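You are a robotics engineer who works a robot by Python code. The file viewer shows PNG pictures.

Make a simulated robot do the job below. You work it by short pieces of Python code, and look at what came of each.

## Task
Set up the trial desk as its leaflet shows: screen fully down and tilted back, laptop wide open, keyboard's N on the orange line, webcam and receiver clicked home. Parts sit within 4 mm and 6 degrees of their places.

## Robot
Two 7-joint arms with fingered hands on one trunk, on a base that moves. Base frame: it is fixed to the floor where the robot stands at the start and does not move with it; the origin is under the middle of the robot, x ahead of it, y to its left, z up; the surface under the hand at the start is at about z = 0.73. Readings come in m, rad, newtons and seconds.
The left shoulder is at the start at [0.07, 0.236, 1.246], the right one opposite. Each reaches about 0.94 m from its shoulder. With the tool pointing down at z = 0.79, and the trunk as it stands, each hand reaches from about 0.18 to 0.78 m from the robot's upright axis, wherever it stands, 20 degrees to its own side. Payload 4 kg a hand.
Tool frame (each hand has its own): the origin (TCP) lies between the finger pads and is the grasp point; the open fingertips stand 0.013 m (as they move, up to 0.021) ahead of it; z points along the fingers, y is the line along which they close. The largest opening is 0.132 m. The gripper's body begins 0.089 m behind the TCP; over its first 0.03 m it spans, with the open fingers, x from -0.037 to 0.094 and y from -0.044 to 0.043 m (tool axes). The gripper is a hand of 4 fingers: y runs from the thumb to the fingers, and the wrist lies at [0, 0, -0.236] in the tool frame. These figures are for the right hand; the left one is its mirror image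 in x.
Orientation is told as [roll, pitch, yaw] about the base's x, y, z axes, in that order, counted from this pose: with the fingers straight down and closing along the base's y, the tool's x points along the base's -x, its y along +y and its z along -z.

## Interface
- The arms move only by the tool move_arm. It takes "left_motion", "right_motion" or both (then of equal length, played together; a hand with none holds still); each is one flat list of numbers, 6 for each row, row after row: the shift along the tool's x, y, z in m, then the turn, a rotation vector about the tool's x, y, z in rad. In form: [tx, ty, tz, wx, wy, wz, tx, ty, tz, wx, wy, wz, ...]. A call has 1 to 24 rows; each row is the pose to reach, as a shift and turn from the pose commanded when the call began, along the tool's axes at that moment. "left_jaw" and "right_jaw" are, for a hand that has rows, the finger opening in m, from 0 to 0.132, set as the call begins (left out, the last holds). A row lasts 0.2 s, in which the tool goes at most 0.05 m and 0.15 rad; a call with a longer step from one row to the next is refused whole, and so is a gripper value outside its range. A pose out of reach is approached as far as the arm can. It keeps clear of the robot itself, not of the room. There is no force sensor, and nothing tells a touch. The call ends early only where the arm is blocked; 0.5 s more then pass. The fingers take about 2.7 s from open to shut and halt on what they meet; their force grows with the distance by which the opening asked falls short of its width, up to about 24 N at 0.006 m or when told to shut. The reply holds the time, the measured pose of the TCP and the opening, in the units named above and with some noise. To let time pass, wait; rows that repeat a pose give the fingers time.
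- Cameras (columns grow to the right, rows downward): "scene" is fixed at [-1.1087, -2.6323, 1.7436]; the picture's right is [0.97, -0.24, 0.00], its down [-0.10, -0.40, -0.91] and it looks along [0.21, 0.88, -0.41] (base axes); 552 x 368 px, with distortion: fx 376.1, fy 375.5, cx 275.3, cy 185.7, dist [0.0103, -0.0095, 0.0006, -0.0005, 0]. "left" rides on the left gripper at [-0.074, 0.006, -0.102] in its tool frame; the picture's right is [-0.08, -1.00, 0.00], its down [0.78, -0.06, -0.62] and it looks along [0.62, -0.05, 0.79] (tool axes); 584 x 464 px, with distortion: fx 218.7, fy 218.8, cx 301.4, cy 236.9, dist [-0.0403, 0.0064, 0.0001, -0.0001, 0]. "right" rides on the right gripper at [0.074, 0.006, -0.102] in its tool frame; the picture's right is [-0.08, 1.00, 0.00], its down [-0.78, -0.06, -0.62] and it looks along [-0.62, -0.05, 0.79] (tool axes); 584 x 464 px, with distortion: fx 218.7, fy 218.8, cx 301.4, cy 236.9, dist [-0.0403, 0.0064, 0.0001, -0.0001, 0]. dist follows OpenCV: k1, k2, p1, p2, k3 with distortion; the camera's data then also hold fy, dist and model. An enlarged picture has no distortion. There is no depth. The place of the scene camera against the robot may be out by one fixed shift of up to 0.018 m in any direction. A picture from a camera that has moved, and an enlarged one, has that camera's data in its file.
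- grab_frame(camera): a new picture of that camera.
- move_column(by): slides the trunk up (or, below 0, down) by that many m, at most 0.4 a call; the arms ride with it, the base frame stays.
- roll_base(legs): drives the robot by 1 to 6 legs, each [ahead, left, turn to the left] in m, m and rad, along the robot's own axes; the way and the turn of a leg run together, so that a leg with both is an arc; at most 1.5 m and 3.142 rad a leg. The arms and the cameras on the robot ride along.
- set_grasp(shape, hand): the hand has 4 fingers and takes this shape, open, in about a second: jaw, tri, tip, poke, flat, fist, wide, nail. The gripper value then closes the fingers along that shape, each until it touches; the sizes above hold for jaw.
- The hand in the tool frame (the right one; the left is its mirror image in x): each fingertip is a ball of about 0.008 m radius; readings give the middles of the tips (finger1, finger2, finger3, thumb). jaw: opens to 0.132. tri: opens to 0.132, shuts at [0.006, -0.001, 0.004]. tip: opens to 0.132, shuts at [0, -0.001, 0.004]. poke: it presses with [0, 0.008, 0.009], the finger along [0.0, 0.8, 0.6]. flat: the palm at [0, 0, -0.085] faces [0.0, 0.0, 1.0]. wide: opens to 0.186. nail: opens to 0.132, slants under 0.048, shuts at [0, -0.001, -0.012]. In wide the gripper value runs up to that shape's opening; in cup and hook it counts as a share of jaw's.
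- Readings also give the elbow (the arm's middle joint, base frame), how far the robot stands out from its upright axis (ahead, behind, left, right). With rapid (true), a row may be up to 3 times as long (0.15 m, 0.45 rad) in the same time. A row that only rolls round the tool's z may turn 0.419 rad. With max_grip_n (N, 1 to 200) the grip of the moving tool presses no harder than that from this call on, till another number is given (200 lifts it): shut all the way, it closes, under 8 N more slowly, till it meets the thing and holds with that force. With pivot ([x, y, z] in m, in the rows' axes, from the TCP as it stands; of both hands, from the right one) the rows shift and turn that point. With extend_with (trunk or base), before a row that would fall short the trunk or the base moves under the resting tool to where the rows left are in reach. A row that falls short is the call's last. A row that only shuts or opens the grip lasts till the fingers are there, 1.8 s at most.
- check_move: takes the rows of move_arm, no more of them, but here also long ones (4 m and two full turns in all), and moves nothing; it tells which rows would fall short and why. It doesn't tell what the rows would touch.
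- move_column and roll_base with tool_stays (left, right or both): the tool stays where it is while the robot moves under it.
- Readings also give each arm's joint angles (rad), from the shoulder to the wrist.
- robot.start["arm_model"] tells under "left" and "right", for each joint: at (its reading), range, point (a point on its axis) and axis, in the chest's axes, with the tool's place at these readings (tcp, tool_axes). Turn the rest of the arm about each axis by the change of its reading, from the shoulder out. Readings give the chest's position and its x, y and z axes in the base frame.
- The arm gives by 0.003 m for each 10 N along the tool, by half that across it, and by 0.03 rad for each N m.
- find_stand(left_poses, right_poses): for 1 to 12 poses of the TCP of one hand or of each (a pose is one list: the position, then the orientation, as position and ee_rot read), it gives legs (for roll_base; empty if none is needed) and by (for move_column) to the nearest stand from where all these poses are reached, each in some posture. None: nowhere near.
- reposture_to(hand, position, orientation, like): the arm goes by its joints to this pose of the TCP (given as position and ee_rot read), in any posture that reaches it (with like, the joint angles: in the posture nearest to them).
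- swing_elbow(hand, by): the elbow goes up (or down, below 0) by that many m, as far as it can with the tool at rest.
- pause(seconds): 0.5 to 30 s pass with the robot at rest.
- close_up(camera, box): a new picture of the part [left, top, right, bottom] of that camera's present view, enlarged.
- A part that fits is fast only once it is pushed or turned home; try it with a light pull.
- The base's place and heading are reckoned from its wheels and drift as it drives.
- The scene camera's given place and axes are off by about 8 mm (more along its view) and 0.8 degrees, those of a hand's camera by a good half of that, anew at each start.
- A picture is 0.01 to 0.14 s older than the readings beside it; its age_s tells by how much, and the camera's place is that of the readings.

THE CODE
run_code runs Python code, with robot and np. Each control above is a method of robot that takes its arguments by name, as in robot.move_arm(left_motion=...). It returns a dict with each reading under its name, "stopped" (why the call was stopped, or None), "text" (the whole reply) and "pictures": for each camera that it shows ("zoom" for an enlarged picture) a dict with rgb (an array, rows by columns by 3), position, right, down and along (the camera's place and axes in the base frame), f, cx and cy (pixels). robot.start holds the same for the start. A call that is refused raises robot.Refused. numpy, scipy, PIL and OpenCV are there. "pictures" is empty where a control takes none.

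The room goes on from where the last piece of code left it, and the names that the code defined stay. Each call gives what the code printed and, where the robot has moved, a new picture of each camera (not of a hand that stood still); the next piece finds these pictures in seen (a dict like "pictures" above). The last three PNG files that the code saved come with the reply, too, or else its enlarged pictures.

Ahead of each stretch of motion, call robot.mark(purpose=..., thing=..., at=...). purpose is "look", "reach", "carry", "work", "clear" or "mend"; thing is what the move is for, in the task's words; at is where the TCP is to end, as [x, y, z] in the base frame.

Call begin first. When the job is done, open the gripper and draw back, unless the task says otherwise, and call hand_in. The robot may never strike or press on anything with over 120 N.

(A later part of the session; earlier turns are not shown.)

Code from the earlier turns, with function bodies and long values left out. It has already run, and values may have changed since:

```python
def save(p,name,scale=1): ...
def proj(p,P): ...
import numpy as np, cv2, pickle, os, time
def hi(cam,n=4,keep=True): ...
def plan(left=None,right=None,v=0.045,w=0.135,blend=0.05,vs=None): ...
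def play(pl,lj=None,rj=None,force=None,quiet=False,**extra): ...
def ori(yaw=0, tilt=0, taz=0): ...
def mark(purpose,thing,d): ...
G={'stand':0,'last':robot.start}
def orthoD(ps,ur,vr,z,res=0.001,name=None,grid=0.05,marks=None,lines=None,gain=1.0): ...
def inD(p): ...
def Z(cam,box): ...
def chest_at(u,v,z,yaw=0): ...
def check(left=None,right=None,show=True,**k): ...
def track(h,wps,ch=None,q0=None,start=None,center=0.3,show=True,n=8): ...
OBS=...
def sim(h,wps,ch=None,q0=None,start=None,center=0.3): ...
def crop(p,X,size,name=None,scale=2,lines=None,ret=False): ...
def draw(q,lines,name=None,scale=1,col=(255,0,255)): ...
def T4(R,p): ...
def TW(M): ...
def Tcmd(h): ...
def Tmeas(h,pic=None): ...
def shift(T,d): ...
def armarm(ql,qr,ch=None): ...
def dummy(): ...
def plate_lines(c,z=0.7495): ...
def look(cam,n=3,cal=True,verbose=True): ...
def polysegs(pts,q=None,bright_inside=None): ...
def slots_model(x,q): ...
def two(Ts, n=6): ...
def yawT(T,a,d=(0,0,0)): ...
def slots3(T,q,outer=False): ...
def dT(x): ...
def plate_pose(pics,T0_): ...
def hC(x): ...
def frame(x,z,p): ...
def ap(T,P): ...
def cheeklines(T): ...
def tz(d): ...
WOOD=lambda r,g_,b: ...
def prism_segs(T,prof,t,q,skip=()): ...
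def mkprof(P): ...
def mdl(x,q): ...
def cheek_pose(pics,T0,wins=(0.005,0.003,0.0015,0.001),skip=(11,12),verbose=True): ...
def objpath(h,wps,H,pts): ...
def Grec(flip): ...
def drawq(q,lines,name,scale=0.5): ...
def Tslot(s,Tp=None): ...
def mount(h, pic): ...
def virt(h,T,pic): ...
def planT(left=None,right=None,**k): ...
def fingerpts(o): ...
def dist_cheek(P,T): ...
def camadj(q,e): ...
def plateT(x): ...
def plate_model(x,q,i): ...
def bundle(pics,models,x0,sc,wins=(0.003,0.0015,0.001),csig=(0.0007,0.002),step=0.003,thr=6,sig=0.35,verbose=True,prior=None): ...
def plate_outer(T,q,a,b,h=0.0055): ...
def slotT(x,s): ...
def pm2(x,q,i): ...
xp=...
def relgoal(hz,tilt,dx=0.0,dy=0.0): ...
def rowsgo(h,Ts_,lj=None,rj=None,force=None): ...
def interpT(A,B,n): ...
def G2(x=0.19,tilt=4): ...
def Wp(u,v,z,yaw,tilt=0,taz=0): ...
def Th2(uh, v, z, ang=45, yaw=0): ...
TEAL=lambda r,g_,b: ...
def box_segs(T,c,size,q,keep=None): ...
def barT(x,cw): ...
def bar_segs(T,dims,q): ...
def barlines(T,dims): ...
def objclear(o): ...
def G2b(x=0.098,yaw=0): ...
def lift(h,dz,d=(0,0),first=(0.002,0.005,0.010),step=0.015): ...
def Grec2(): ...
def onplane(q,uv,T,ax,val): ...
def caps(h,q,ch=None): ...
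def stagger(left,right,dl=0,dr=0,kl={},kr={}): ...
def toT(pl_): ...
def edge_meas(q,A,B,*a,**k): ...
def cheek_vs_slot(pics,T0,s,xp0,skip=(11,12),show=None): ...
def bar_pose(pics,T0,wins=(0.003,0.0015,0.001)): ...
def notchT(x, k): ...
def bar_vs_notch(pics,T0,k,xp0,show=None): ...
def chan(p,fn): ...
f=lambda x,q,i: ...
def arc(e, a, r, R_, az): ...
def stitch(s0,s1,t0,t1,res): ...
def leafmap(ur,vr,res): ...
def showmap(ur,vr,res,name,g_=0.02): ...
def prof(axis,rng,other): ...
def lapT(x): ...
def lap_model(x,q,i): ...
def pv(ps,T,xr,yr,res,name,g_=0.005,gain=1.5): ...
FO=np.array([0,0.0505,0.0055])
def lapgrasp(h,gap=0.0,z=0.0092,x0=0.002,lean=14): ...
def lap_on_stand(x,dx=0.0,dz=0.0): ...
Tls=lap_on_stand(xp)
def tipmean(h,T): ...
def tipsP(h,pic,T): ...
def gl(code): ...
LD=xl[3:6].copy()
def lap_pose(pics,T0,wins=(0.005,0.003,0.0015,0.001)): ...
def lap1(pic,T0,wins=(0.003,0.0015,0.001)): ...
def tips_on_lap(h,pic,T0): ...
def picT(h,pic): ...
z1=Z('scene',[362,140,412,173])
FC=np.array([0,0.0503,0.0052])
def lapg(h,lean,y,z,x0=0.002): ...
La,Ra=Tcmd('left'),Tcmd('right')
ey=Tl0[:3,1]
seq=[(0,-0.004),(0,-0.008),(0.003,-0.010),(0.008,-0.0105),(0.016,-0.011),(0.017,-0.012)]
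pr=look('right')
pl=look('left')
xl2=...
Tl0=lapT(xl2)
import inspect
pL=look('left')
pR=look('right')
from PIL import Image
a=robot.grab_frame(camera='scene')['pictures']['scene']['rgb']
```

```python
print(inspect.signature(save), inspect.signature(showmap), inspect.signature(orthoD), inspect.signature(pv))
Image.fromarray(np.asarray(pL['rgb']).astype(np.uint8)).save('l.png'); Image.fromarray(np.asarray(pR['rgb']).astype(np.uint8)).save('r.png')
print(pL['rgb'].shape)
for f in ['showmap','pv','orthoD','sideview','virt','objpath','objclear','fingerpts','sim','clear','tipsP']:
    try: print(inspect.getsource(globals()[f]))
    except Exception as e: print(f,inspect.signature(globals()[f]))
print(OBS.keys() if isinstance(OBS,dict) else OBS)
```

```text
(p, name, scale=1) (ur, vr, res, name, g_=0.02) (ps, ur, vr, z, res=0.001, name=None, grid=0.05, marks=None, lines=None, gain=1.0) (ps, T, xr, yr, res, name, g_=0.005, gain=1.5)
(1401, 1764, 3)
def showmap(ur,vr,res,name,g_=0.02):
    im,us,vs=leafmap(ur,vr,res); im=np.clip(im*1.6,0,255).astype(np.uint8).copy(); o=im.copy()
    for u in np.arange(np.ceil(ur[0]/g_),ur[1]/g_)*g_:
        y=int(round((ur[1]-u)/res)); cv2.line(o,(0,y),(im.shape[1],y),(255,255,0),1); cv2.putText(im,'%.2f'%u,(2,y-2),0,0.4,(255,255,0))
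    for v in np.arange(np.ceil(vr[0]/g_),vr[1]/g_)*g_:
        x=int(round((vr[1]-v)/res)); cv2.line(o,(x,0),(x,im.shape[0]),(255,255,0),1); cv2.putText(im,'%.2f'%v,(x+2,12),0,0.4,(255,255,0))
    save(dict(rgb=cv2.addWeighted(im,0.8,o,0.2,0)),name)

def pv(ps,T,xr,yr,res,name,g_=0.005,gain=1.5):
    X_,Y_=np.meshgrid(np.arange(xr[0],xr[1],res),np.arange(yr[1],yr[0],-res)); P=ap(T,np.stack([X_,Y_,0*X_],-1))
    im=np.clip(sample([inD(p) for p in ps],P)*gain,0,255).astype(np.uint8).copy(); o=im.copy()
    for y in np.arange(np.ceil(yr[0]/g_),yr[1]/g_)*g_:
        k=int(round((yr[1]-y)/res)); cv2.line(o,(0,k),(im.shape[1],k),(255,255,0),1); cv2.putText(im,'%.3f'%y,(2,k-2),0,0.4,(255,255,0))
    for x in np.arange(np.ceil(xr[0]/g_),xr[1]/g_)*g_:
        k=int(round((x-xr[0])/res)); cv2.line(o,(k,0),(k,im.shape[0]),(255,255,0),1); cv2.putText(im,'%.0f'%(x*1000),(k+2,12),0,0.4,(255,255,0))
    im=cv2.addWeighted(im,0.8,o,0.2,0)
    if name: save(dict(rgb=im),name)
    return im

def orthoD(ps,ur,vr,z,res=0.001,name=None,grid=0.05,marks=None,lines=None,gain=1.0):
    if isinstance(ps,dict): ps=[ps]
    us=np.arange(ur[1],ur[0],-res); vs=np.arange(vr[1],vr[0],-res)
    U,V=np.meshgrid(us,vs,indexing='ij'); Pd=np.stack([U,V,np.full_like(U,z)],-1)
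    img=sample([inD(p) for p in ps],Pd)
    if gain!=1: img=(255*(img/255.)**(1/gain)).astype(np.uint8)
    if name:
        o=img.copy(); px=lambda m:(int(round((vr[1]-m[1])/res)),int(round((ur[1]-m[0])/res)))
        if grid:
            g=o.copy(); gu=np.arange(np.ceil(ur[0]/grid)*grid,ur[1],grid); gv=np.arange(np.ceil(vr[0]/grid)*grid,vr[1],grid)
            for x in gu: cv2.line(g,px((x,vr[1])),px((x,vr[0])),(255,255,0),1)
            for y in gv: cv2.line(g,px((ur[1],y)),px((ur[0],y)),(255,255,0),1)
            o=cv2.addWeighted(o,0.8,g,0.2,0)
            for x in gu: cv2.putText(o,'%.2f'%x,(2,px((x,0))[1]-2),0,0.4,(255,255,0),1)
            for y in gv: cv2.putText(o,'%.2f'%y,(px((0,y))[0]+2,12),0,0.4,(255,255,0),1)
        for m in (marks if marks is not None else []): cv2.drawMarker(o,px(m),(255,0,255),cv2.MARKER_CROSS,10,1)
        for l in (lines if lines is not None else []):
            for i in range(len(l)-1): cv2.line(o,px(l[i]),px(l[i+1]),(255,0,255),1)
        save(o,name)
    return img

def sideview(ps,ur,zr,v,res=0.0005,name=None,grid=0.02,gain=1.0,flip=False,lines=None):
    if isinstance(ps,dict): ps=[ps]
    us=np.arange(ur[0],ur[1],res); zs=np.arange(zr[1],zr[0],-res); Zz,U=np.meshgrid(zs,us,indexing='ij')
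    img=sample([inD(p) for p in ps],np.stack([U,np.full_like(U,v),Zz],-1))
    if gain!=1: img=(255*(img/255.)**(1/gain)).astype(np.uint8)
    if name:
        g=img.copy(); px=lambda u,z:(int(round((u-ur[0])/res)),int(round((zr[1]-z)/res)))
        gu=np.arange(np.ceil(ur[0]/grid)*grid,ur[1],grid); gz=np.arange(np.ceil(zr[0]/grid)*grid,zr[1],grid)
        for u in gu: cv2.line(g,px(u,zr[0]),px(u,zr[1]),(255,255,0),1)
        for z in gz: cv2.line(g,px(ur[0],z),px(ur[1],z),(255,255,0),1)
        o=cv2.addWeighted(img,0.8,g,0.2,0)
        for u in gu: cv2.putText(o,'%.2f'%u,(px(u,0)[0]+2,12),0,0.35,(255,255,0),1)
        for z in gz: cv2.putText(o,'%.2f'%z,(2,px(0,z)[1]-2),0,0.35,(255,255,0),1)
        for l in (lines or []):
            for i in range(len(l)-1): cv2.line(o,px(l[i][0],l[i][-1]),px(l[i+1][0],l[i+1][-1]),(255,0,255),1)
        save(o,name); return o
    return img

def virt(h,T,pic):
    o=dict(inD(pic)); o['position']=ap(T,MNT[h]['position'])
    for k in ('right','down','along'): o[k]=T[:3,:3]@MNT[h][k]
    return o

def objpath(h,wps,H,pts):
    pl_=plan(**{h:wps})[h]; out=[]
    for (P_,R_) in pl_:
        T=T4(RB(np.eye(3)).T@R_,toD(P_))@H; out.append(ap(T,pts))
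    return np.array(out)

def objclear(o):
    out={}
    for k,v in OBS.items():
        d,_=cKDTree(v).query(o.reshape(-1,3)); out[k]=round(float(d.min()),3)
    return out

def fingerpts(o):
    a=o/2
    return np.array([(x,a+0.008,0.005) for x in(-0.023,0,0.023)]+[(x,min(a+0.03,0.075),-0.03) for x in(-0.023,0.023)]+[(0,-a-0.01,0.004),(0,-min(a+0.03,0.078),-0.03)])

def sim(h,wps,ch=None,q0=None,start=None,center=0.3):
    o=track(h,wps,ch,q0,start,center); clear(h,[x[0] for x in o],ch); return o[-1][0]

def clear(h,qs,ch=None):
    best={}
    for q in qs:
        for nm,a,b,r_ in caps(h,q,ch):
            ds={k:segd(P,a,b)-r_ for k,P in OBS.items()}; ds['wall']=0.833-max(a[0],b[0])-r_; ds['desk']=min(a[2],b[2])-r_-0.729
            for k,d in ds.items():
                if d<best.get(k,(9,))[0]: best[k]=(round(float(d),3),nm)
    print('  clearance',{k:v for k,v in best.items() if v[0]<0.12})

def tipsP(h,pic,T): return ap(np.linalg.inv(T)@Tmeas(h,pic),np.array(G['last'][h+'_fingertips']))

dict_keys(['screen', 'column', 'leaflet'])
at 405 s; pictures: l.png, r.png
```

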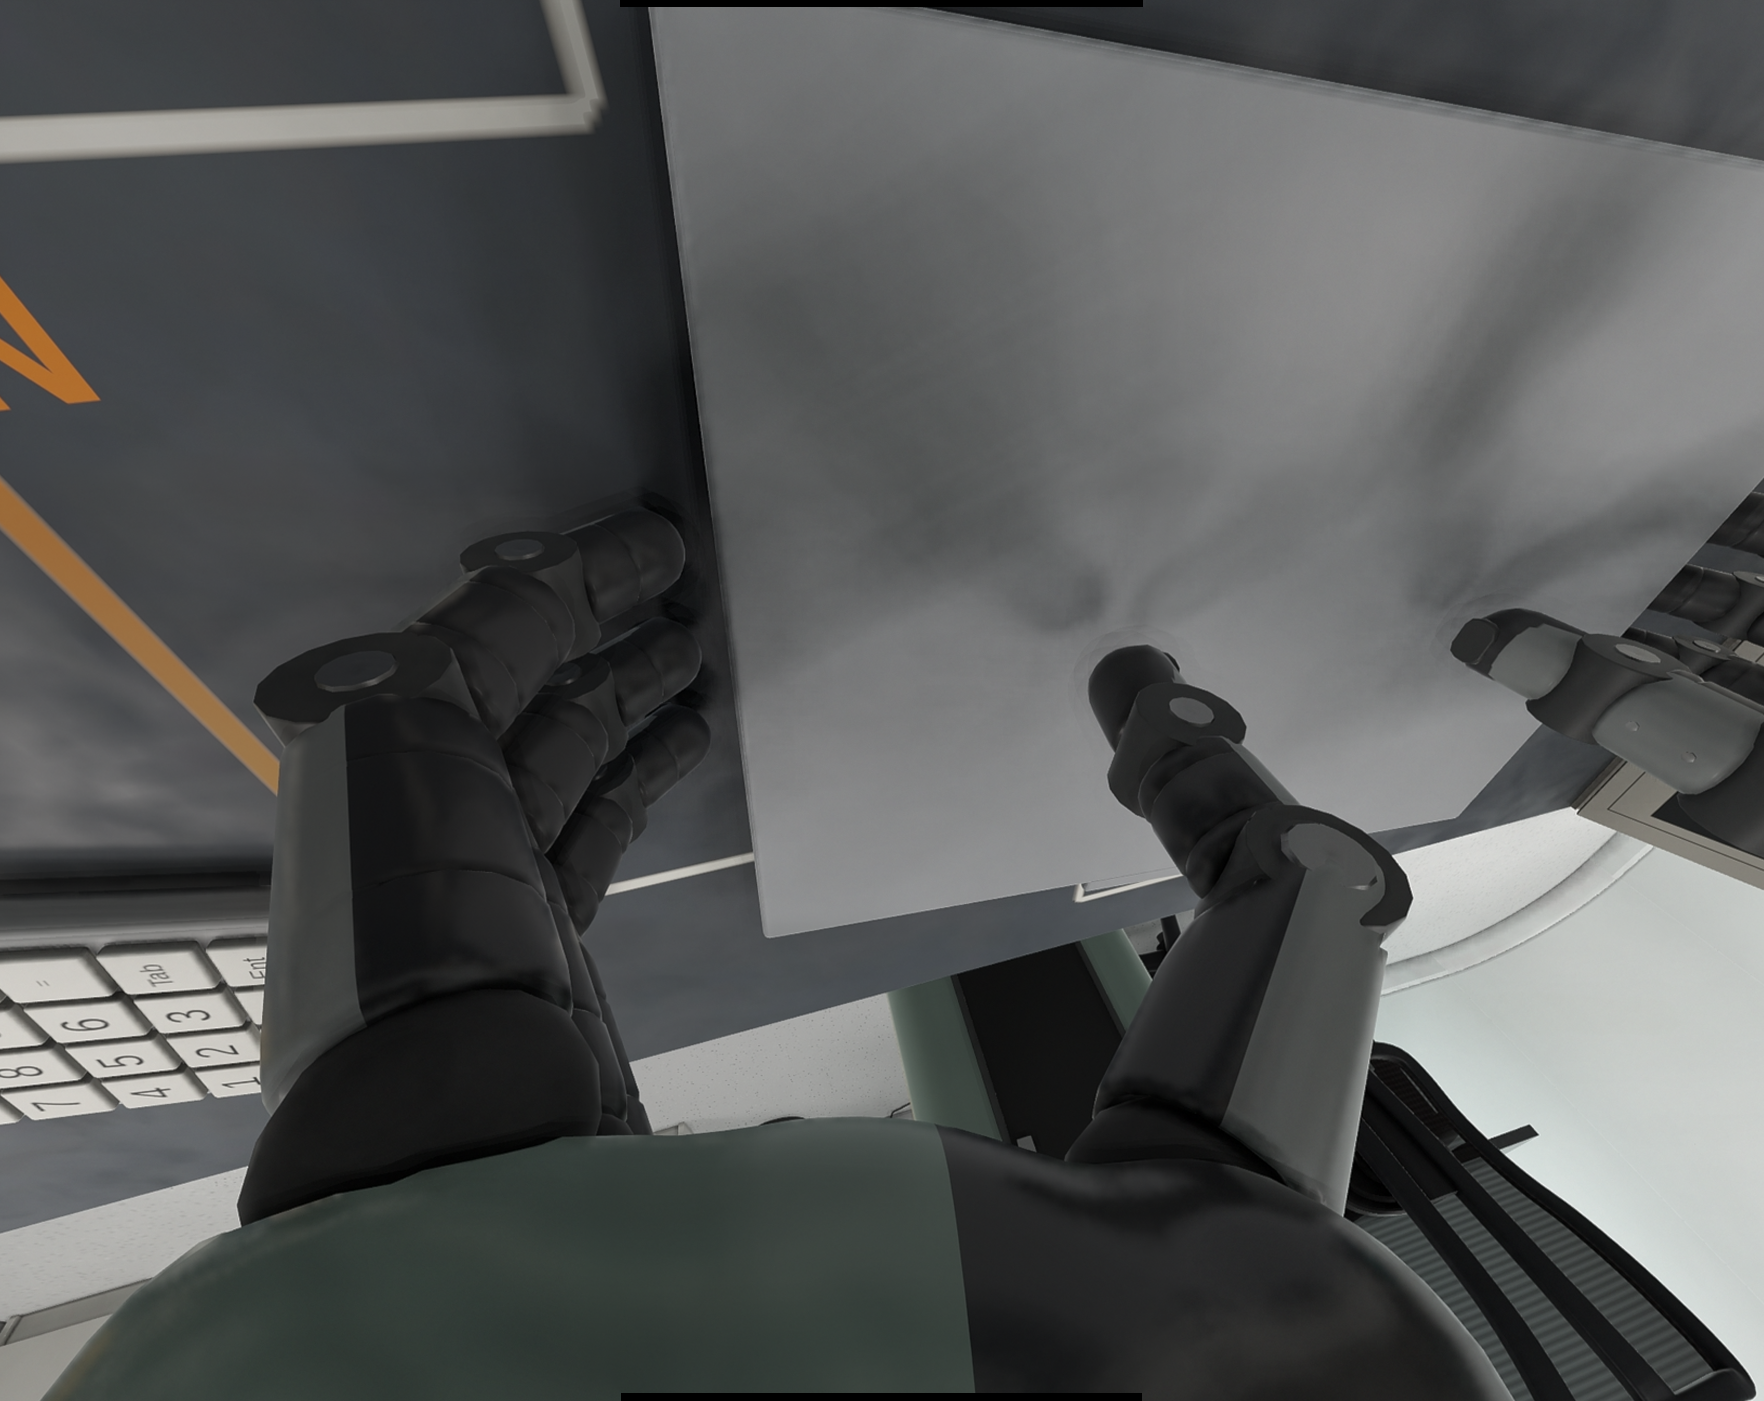

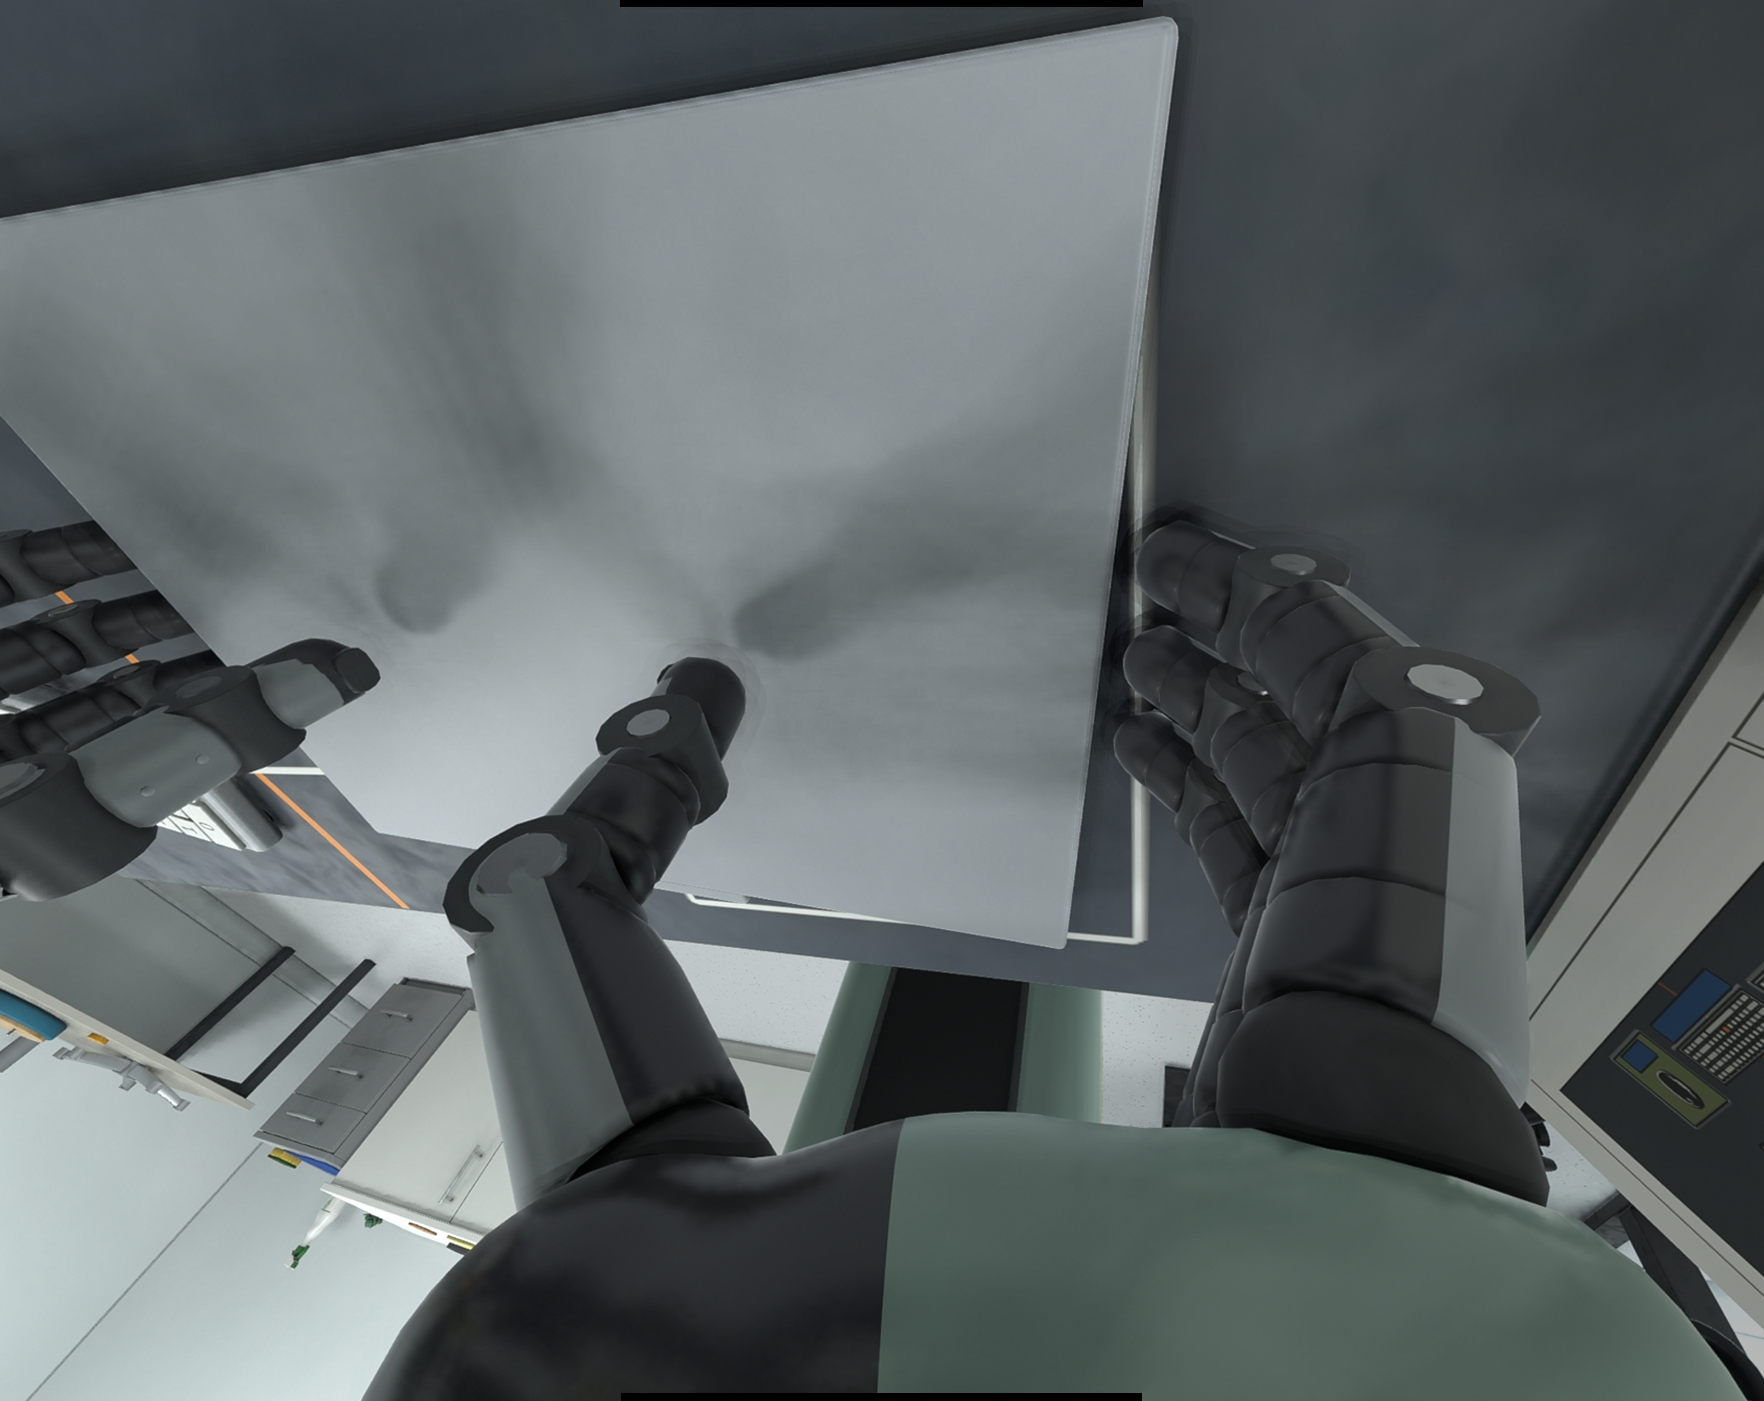

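```python
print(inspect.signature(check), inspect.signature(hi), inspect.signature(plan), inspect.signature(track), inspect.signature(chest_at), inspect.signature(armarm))
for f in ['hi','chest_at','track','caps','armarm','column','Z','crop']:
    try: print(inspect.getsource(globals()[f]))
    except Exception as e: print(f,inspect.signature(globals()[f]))
Tl0=lap_pose([pL,pR],Tl0)
for h,p in (('left',pL),('right',pR)):
    p['_tips']=np.array(p['tips']); tips_on_lap(h,p,Tl0)
    print(h,'cmd',np.round(ap(np.linalg.inv(Tl0)@Tcmd(h),FC),4))
```

```text
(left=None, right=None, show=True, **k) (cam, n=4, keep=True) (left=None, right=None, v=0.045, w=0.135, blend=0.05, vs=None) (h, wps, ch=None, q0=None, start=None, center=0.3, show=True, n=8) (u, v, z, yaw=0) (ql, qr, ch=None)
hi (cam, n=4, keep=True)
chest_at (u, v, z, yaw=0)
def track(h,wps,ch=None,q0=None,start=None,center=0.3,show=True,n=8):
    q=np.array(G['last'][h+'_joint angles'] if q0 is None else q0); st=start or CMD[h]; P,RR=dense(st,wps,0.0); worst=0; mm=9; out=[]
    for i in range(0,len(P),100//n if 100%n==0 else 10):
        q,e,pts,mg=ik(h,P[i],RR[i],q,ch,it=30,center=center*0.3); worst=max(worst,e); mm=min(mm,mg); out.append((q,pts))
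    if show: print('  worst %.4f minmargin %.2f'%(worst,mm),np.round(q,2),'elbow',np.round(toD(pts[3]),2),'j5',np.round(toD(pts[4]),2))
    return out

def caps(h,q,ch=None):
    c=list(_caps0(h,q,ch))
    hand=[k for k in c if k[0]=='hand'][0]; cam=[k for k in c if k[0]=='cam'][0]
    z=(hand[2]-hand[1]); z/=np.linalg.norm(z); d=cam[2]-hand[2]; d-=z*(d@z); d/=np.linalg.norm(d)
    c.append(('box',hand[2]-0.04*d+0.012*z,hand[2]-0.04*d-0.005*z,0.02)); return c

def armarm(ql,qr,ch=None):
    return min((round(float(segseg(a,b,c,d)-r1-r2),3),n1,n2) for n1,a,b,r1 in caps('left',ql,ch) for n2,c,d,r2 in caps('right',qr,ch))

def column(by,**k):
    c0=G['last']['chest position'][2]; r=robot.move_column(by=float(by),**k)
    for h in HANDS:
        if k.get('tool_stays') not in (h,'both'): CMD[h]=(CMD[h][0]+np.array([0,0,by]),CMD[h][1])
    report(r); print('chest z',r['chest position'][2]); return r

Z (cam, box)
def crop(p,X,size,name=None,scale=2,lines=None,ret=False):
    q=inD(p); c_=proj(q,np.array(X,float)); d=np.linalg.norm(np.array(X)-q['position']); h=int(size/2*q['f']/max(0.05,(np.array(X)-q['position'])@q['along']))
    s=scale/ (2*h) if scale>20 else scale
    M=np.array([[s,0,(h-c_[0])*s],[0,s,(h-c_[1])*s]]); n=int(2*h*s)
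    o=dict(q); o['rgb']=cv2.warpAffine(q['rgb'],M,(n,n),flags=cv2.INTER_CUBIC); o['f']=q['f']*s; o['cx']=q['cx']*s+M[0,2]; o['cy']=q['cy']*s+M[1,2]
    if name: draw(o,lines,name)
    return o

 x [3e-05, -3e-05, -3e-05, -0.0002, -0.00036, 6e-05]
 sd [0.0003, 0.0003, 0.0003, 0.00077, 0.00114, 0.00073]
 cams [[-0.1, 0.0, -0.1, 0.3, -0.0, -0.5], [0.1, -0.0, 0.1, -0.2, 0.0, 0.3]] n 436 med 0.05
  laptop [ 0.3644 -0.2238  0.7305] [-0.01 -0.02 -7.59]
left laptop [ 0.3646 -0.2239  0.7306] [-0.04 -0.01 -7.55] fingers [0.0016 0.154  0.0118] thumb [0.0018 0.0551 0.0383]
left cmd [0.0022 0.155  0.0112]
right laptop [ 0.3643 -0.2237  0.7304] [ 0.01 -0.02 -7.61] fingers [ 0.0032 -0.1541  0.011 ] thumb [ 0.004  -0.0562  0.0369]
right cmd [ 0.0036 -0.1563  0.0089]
at 405 s; pictures: none, as the robot has not moved
```

```python
def cz(cam,box,name):
    r=robot.close_up(camera=cam,box=box); im=r['pictures']['zoom']['rgb']; im=(255*(im/255.)**0.55).astype(np.uint8); Image.fromarray(im).resize((im.shape[1]*3//2,im.shape[0]*3//2),Image.BICUBIC).save(name); return r['pictures']['zoom']
cz('right',[345,150,445,260],'a.png'); cz('left',[160,145,260,255],'b.png'); cz('right',[50,190,150,270],'c.png')
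```

```text
at 405 s; pictures: a.png, b.png, c.png
```

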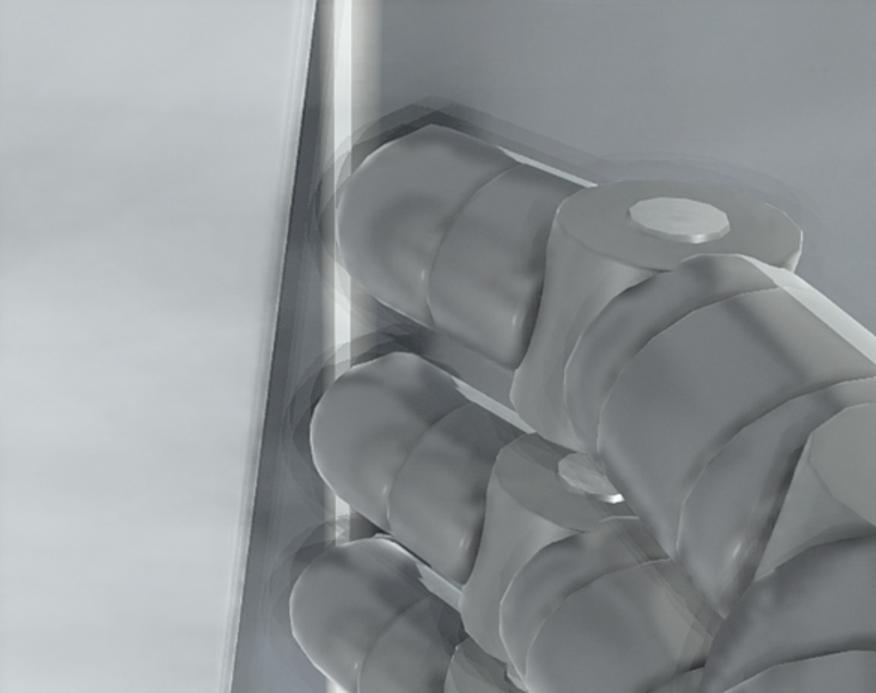

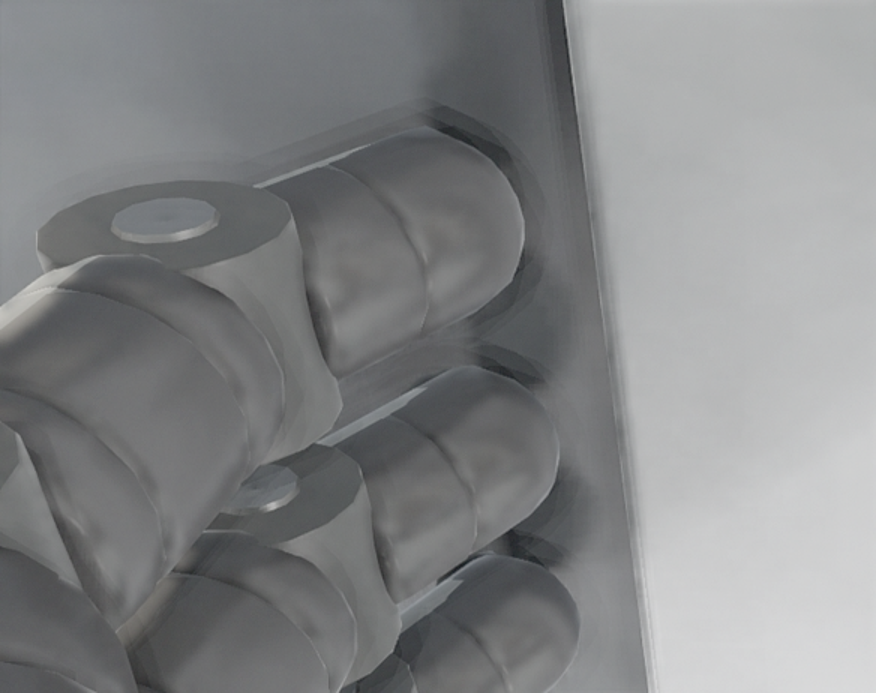

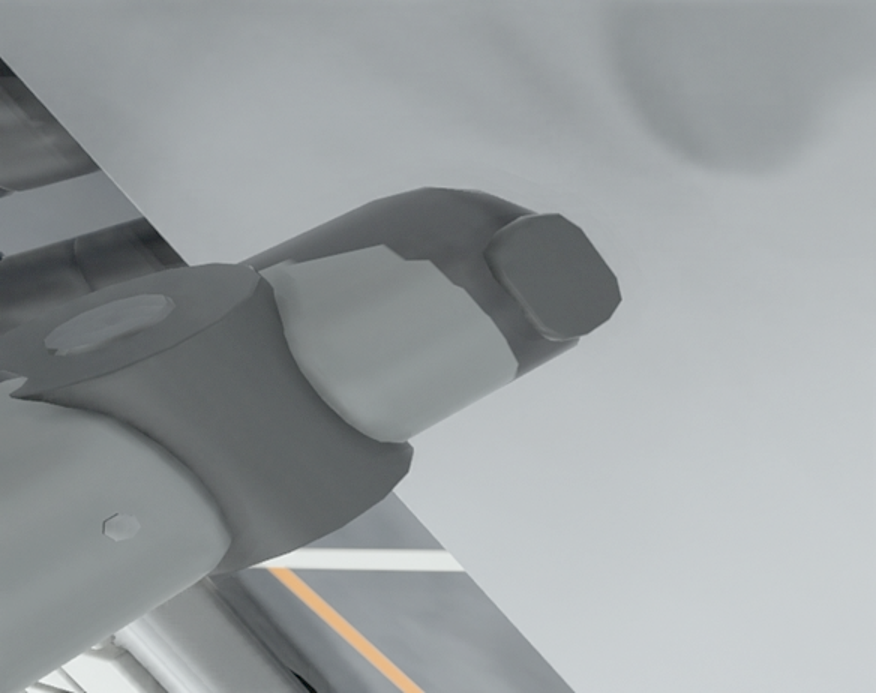

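```python
def both(seq,T=None):
    out={'left':[],'right':[]}
    for s in seq:
        T_=s[3] if len(s)>3 else (Tl0 if T is None else T)
        for h,k in (('left',0),('right',1)):
            g=lambda a:a[k] if isinstance(a,tuple) else a
            out[h].append(TW(T_@lapg(h,g(s[0]),g(s[1]),g(s[2]))))
    return out
seq=[(14,0.147,(0.0095,0.0085)),(14,0.141,0.0080),(14,0.1365,0.0078),(14,0.135,0.0078),(15,0.135,0.0088),(19,0.135,0.0105),(25,0.1345,0.012),(32,0.134,0.0132),(38,0.1335,0.014),(40,0.1335,0.014)]
pl=both(seq)
for h in pl: sim(h,pl[h])
def quick():
    out={}
    for h,box in (('left',[130,120,330,280]),('right',[270,120,470,280])):
        r=robot.close_up(camera=h,box=box); out[h]=r['pictures']['zoom']; out[h+'t']=r.get('t')
    return out
def showq(qs,name):
    im=np.vstack([np.hstack([q['left']['rgb'],q['right']['rgb']]) for q in qs]); im=(255*(im/255.)**0.6).astype(np.uint8); Image.fromarray(im).save(name)
mark('carry','laptop',ap(Tl0@lapg('left',40,0.1335,0.014),np.zeros(3)))
r=play(pl)
Q1=quick(); print(r['t'],Q1['leftt'],Q1['rightt']); r1=r
showq([Q1],'q.png')
for h in ('left','right'):
    print(h,r[h+'_fingertips'],np.round(ap(np.linalg.inv(Tl0)@Tmeas(h),np.array(r[h+'_fingertips'])),4).tolist())
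```

```text
worst 0.0000 minmargin 0.37 [ 0.96  0.79 -1.9   1.58 -0.42  0.19 -2.63] elbow [0.28 0.23 1.22] j5 [0.4  0.06 1.03]
  clearance {'desk': (0.102, 'cam')}
  worst 0.0000 minmargin 0.47 [ 0.74  0.88 -1.75  1.75 -0.29 -0.07 -2.53] elbow [ 0.23 -0.72  1.2 ] j5 [ 0.33 -0.53  1.02]
  clearance {'leaflet': (0.045, 'fore'), 'desk': (0.102, 'cam')}
left t=407.5 desk=[ 0.3796 -0.1159  0.7779] err_mm=[-2.2 10.4 -2.9] err_mrad=[28.  5.  9.] grip=0.0878 j=[ 1.09  0.77 -2.12  1.61 -0.29  0.18 -2.54] elbow=[0.3  0.23 1.25]
right t=407.5 desk=[ 0.3535 -0.3309  0.7761] err_mm=[ 2.2 -9.1 -4.7] err_mrad=[-35.  -4.   3.] grip=0.0863 j=[ 1.04  0.81 -2.19  1.76 -0.08 -0.07 -2.37] elbow=[ 0.28 -0.7   1.24]
407.5 None None
left [[-0.0228, 0.0509, 0.0049], [0.0, 0.0523, 0.005], [0.0232, 0.0521, 0.005], [0.0, -0.0517, 0.0041]] [[0.0232, 0.146, 0.012], [0.0004, 0.1468, 0.0111], [-0.0228, 0.1464, 0.0112], [0.0013, 0.0658, 0.0763]]
right [[0.0224, 0.0513, 0.0054], [-0.0005, 0.0513, 0.0048], [-0.0235, 0.0522, 0.0054], [0.0006, -0.0519, 0.0037]] [[0.0259, -0.1446, 0.0098], [0.003, -0.145, 0.0102], [-0.02, -0.1454, 0.0092], [0.0038, -0.0644, 0.0746]]
at 407 s; pictures: scene, right, left, q.png
```

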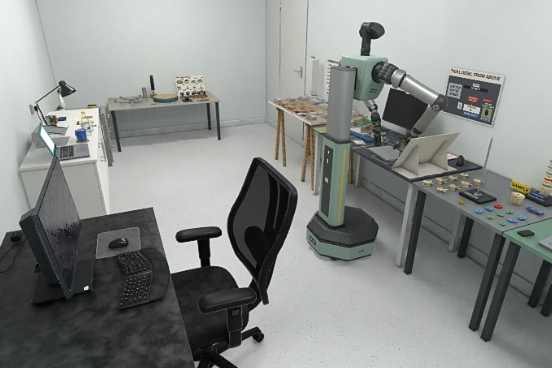

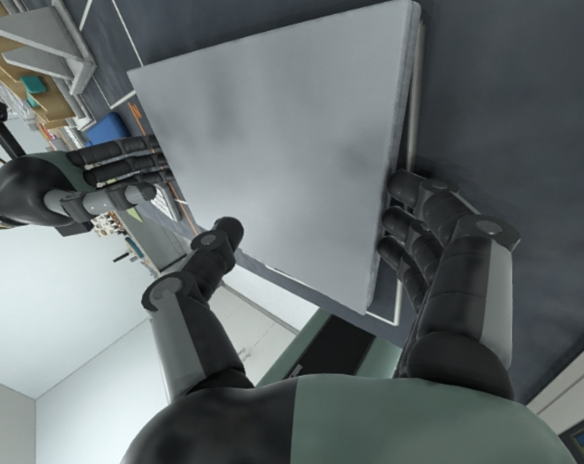

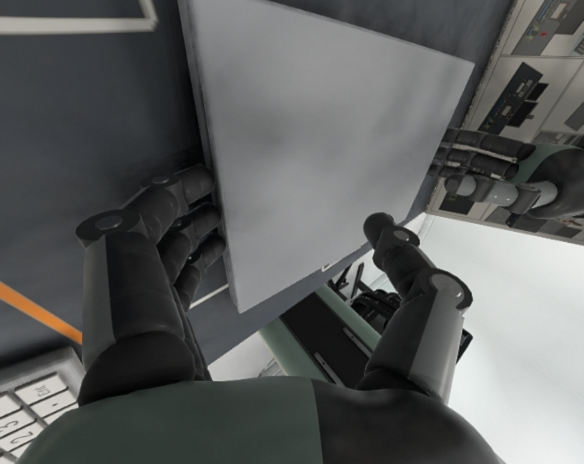

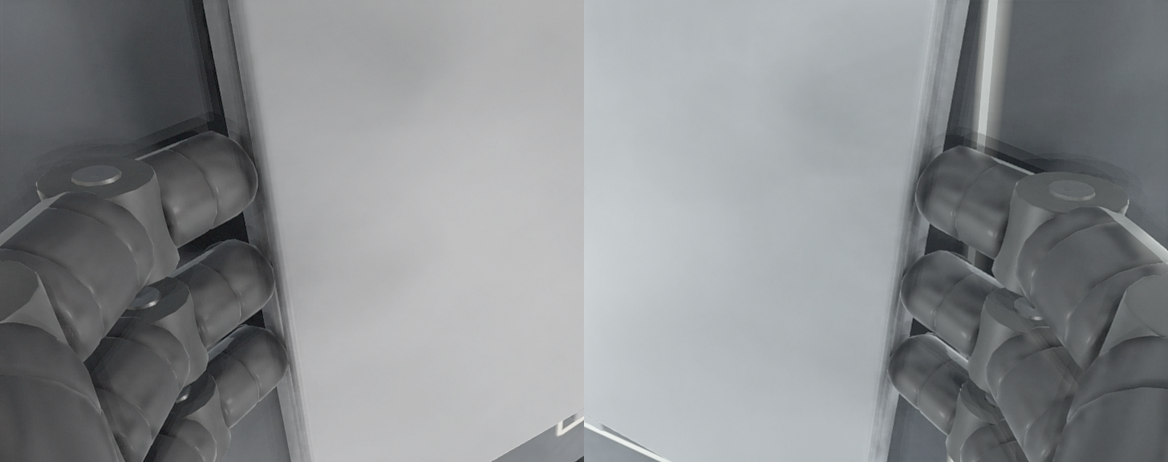

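```python
Q2=quick(); showq([Q1,Q2],'q.png')
def wrap(pz,h):
    p=dict(pz); p['stand']=G['stand']; p['cam']=h; p['id']=-1; return p
print(pL.keys()); print(seen['left'].keys())
for h in ('left','right'):
    a=cv2.cvtColor(Q1[h]['rgb'],cv2.COLOR_RGB2GRAY).astype(float); b=cv2.cvtColor(Q2[h]['rgb'],cv2.COLOR_RGB2GRAY).astype(float)
    for rowr in ((20,60),(400,450)):
        pa=np.abs(np.gradient(a[rowr[0]:rowr[1]],axis=1)); pb=np.abs(np.gradient(b[rowr[0]:rowr[1]],axis=1))
        best=max(np.arange(-6,6.01,0.1),key=lambda s:(pa*cv2.warpAffine(pb,np.array([[1,0,s],[0,1,0.]]),pb.shape[::-1])).sum())
        print(h,rowr,round(best,2))
print(Q1['left']['f'])
```

```text
dict_keys(['rgb', 'f', 'cx', 'cy', 'cam', 'stand', 'position', 'right', 'down', 'along', 'raw', 'tcp', 'tips', 'cmd', 'id', 'obs', 'e', '_tips'])
dict_keys(['position', 'right', 'down', 'along', 'f', 'cx', 'cy', 'fy', 'dist', 'model', 'age_s', 'rgb'])
left (20, 60) -0.0
left (400, 450) -0.0
right (20, 60) -0.0
right (400, 450) -0.0
612.7
at 407 s; pictures: q.png
```

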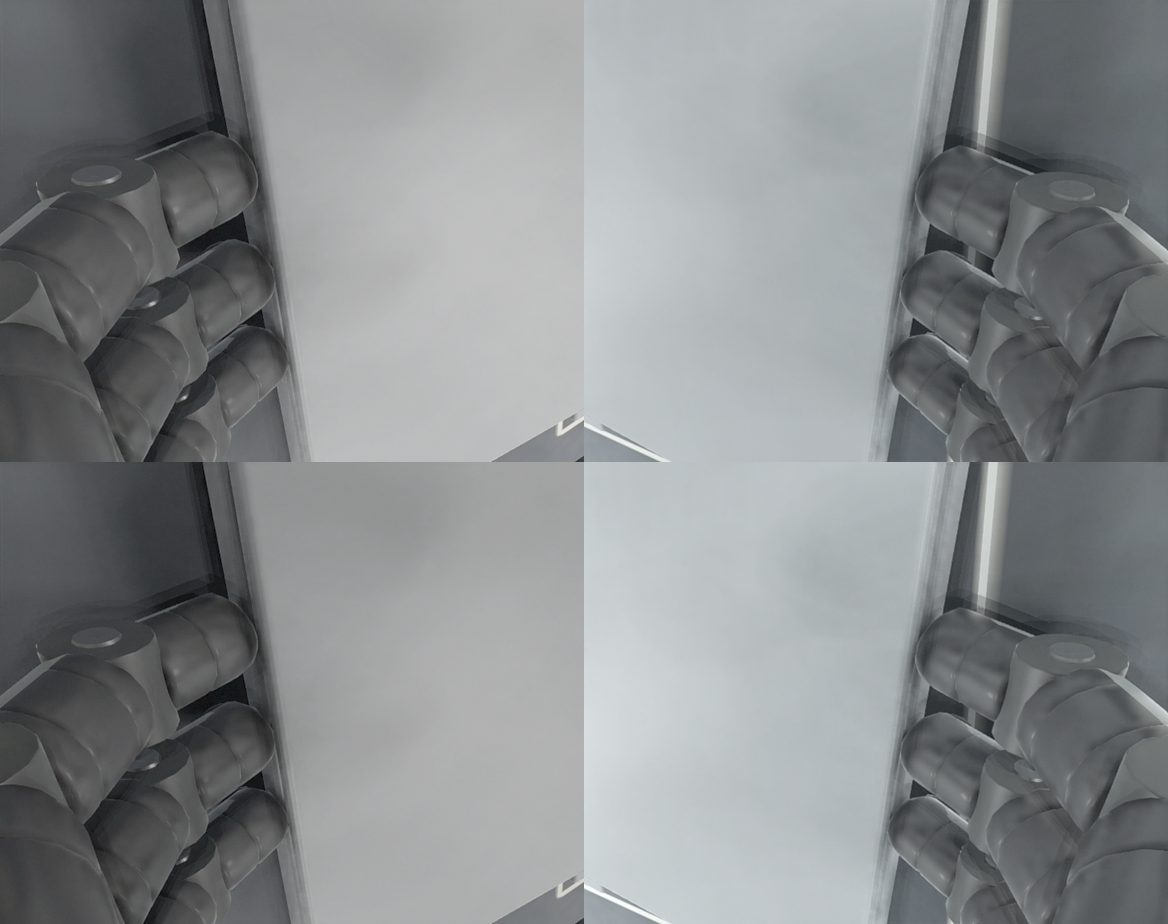

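```python
pL=look('left'); pR=look('right')
for p in (pL,pR): p['_tips']=np.array(p['tips'])
T1=lap_pose([pL,pR],shift(Tl0,(0,0,0.002)))
for h,p in (('left',pL),('right',pR)):
    tips_on_lap(h,p,T1); print('   desk-level tips',np.round(ap(np.linalg.inv(Tl0)@picT(h,p),p['_tips'])[:3].mean(0),4))
```

```text
pic 132 left n 4 ['holdu0', 'kb', 'orange'] e [-0.3  0.6 -0.2 -0.3 -0.4  0.4] stand [226.3   1.9   2.1] z 0.7310
pic 133 right n 42 ['holdu0', 'holdu1', 'holdv0', 'kb', 'orange', 'padu0', 'padv0', 'standu0'] e [ 0.1 -0.3  0.4  1.3  0.1  0.1] stand [226.1   1.8   2.1] z 0.7310
 x [-0.00013, 0.00124, 0.00035, 0.00503, -0.01455, 0.00721]
 sd [0.0003, 0.00064, 0.00031, 0.00106, 0.00122, 0.00079]
 cams [[-0.2, 0.1, -0.1, 0.8, 0.1, -1.1], [0.2, -0.1, 0.1, -0.5, -0.1, 0.7]] n 394 med 0.07
  laptop [ 0.3644 -0.2225  0.7328] [ 0.27 -0.86 -7.17]
left laptop [ 0.3649 -0.2225  0.7331] [ 0.19 -0.87 -7.09] fingers [0.001  0.1449 0.0093] thumb [0.0023 0.0646 0.0744]
   desk-level tips [-0.0001  0.1462  0.0124]
right laptop [ 0.3644 -0.2224  0.7328] [ 0.33 -0.84 -7.23] fingers [ 0.0018 -0.1466  0.009 ] thumb [ 0.0044 -0.0657  0.0735]
   desk-level tips [ 0.0024 -0.1453  0.0104]
at 407 s; pictures: z.png
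```

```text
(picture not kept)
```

```python
pl=both([(41,0.1335,0.016),(42,0.133,0.020),(43,0.133,0.024)])
r=play(pl)
def lapmeas(T0):
    global pL,pR
    pL=look('left',verbose=False); pR=look('right',verbose=False)
    for p in (pL,pR): p['_tips']=np.array(p['tips'])
    T=lap_pose([pL,pR],T0)
    for h,p in (('left',pL),('right',pR)): tips_on_lap(h,p,T)
    return T
Q3=quick()
r=robot.pause(seconds=2.0); G['last']=r; print(r['t'])
Q4=quick(); showq([Q3,Q4],'q.png')
def qshift(A,B):
  for h in ('left','right'):
    a=cv2.cvtColor(A[h]['rgb'],cv2.COLOR_RGB2GRAY).astype(float); b=cv2.cvtColor(B[h]['rgb'],cv2.COLOR_RGB2GRAY).astype(float); o=[]
    for rowr in ((20,60),(400,450)):
        pa=np.abs(np.gradient(a[rowr[0]:rowr[1]],axis=1)); pb=np.abs(np.gradient(b[rowr[0]:rowr[1]],axis=1))
        o.append(round(max(np.arange(-12,12.01,0.25),key=lambda s:(pa*cv2.warpAffine(pb,np.array([[1,0,s],[0,1,0.]]),pb.shape[::-1])).sum()),2))
    print(h,o)
qshift(Q3,Q4)
```

```text
left t=408.6 desk=[ 0.3816 -0.1147  0.7886] err_mm=[-0.4 10.7 -4. ] err_mrad=[36.  5. 10.] grip=0.0856 j=[ 1.09  0.8  -2.11  1.61 -0.28  0.24 -2.55] elbow=[0.29 0.23 1.25]
right t=408.6 desk=[ 0.3511 -0.3336  0.7875] err_mm=[  0.3 -10.9  -5.1] err_mrad=[-35.   2.  -7.] grip=0.0851 j=[ 1.03  0.85 -2.19  1.78 -0.04 -0.02 -2.39] elbow=[ 0.27 -0.71  1.25]
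410.6
left [np.float64(-1.0), np.float64(0.0)]
right [np.float64(2.0), np.float64(0.0)]
at 411 s; pictures: scene, right, left, q.png
```

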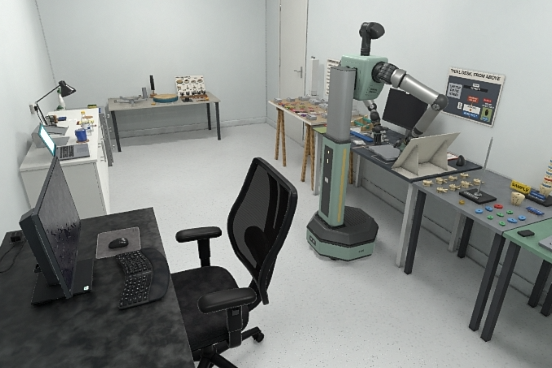

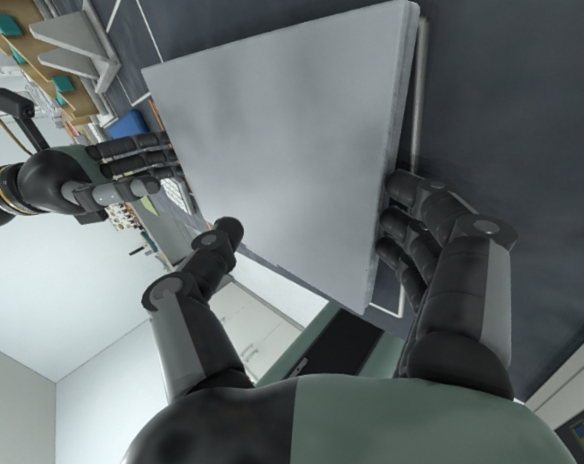

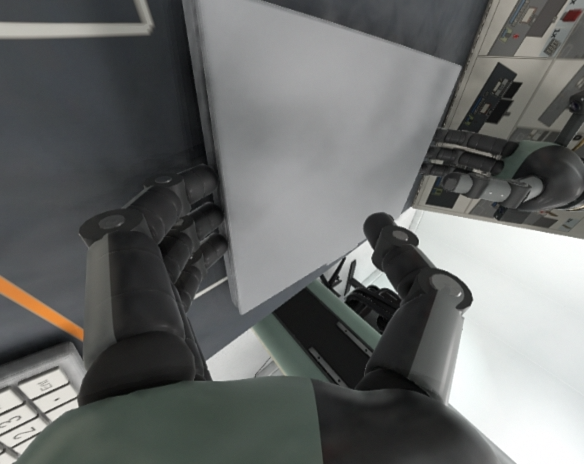

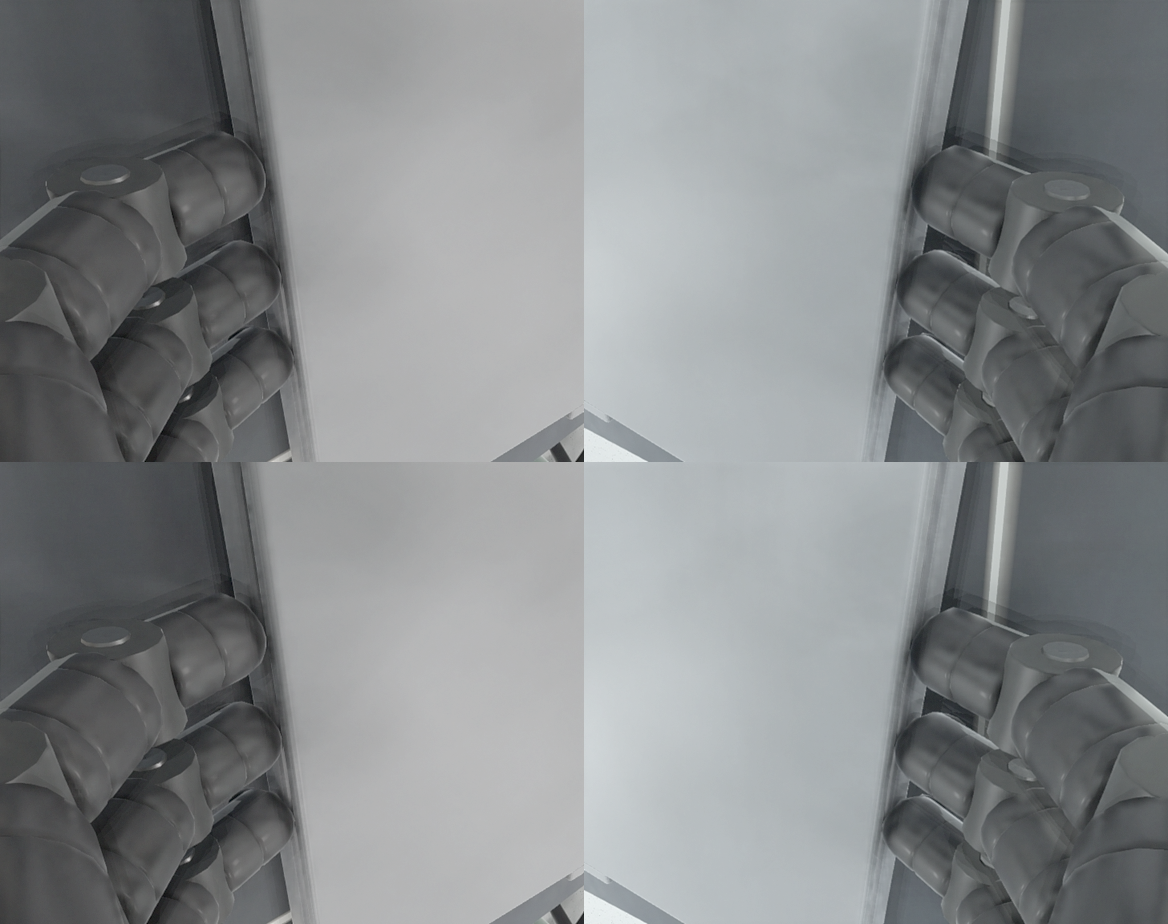

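```python
T2=lapmeas(shift(T1,(0,0,0.009)))
Q5=quick(); qshift(Q4,Q5)
```

```text
x [-0.00046, -0.00016, 0.00056, -0.0008, 0.01186, -0.00985]
 sd [0.0003, 0.00063, 0.00031, 0.00103, 0.00127, 0.00077]
 cams [[-0.1, 0.1, -0.0, 0.3, -0.3, -0.3], [0.1, -0.1, 0.0, -0.2, 0.3, 0.2]] n 394 med 0.04
  laptop [ 0.364  -0.2227  0.7424] [ 0.23 -0.17 -7.74]
left laptop [ 0.364  -0.2234  0.7423] [ 0.24 -0.1  -7.71] fingers [0.0012 0.1451 0.0088] thumb [0.0024 0.069  0.0767]
right laptop [ 0.3639 -0.2228  0.7424] [ 0.26 -0.23 -7.75] fingers [ 0.0021 -0.1468  0.0096] thumb [ 0.0038 -0.0703  0.077 ]
left [np.float64(0.0), np.float64(0.0)]
right [np.float64(0.0), np.float64(0.0)]
at 411 s; pictures: z.png
```

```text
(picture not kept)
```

```python
def flow(A,B,box):
    a=cv2.cvtColor(A,cv2.COLOR_RGB2GRAY).astype(np.float32); b=cv2.cvtColor(B,cv2.COLOR_RGB2GRAY).astype(np.float32)
    a=cv2.GaussianBlur(np.log(a+5),(0,0),1.0); b=cv2.GaussianBlur(np.log(b+5),(0,0),1.0)
    x0,y0,x1,y1=box; ga=np.gradient(a,axis=1)[y0:y1,x0:x1]; gb=np.gradient(b,axis=1)
    from scipy.ndimage import shift as sh
    ss=np.arange(-4,4.01,0.1); sc=[]
    for s in ss:
        g=sh(gb[y0:y1,x0-8:x1+8],(0,-s),order=3)[:,8:-8]; sc.append((ga*g).sum()/np.sqrt((g*g).sum()*(ga*ga).sum()))
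    return round(float(ss[np.argmax(sc)]),1),round(float(max(sc)),3)
for h,bx in (('left',dict(edge_far=(205,10,270,110),tip1=(170,140,245,225),tip2=(200,255,262,320),knuckle=(40,160,150,200),edge_near=(280,420,330,460))),('right',dict(edge_far=(330,10,385,120),tip1=(345,155,420,235),tip2=(330,265,390,325),knuckle=(430,170,545,210),edge_near=(275,420,320,460)))):
    print(h,{k:flow(Q3[h]['rgb'],Q4[h]['rgb'],b) for k,b in bx.items()})
    q=inD(wrap(Q4[h],h)) if False else None
for h,p,s in (('left',pL,1),('right',pR,-1)):
    q=inD(p); P=ap(T2,np.array([[0.03,s*0.14,0.008],[0.03,s*0.14,0.007]])); print(h,(proj(q,P[1])-proj(q,P[0]))*612.7/q['f'])
```

```text
left {'edge_far': (0.9, 0.989), 'tip1': (0.5, 0.988), 'tip2': (0.9, 0.915), 'knuckle': (0.5, 0.965), 'edge_near': (0.3, 0.991)}
right {'edge_far': (-1.9, 0.989), 'tip1': (-1.3, 0.983), 'tip2': (-1.3, 0.978), 'knuckle': (-1.5, 0.964), 'edge_near': (-0.6, 0.992)}
left [-2.239  -1.7627]
right [ 2.163  -1.7909]
at 411 s; pictures: none, as the robot has not moved
```

```python
Tlh=picT('left',pL); Trh=picT('right',pR)
def wire(T,lo,hi_):
    c=np.array([[x,y,z] for x in (lo[0],hi_[0]) for y in (lo[1],hi_[1]) for z in (lo[2],hi_[2])]); P=ap(T,c)
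    return [[P[i],P[j]] for i in range(8) for j in range(i+1,8) if bin(i^j).count('1')==1]
o=crop(pR,ap(Tlh,np.array([-0.04,0,-0.11])),0.34,'a.png',900,lines=wire(Tlh,(-0.094,-0.015,-0.125),(-0.06,0.027,-0.09)))
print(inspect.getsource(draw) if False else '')
print(Tls, xp)
print({k:(v.min(0).round(3),v.max(0).round(3),len(v)) for k,v in OBS.items()})
```

```text
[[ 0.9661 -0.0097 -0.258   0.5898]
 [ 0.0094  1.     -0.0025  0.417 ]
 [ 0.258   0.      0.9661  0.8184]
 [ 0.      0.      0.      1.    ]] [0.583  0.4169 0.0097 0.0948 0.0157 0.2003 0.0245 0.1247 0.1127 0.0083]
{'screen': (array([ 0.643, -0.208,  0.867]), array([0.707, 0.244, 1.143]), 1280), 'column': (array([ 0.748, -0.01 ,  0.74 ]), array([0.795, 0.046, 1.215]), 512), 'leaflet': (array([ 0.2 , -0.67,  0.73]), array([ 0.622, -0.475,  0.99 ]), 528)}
at 411 s; pictures: a.png
```

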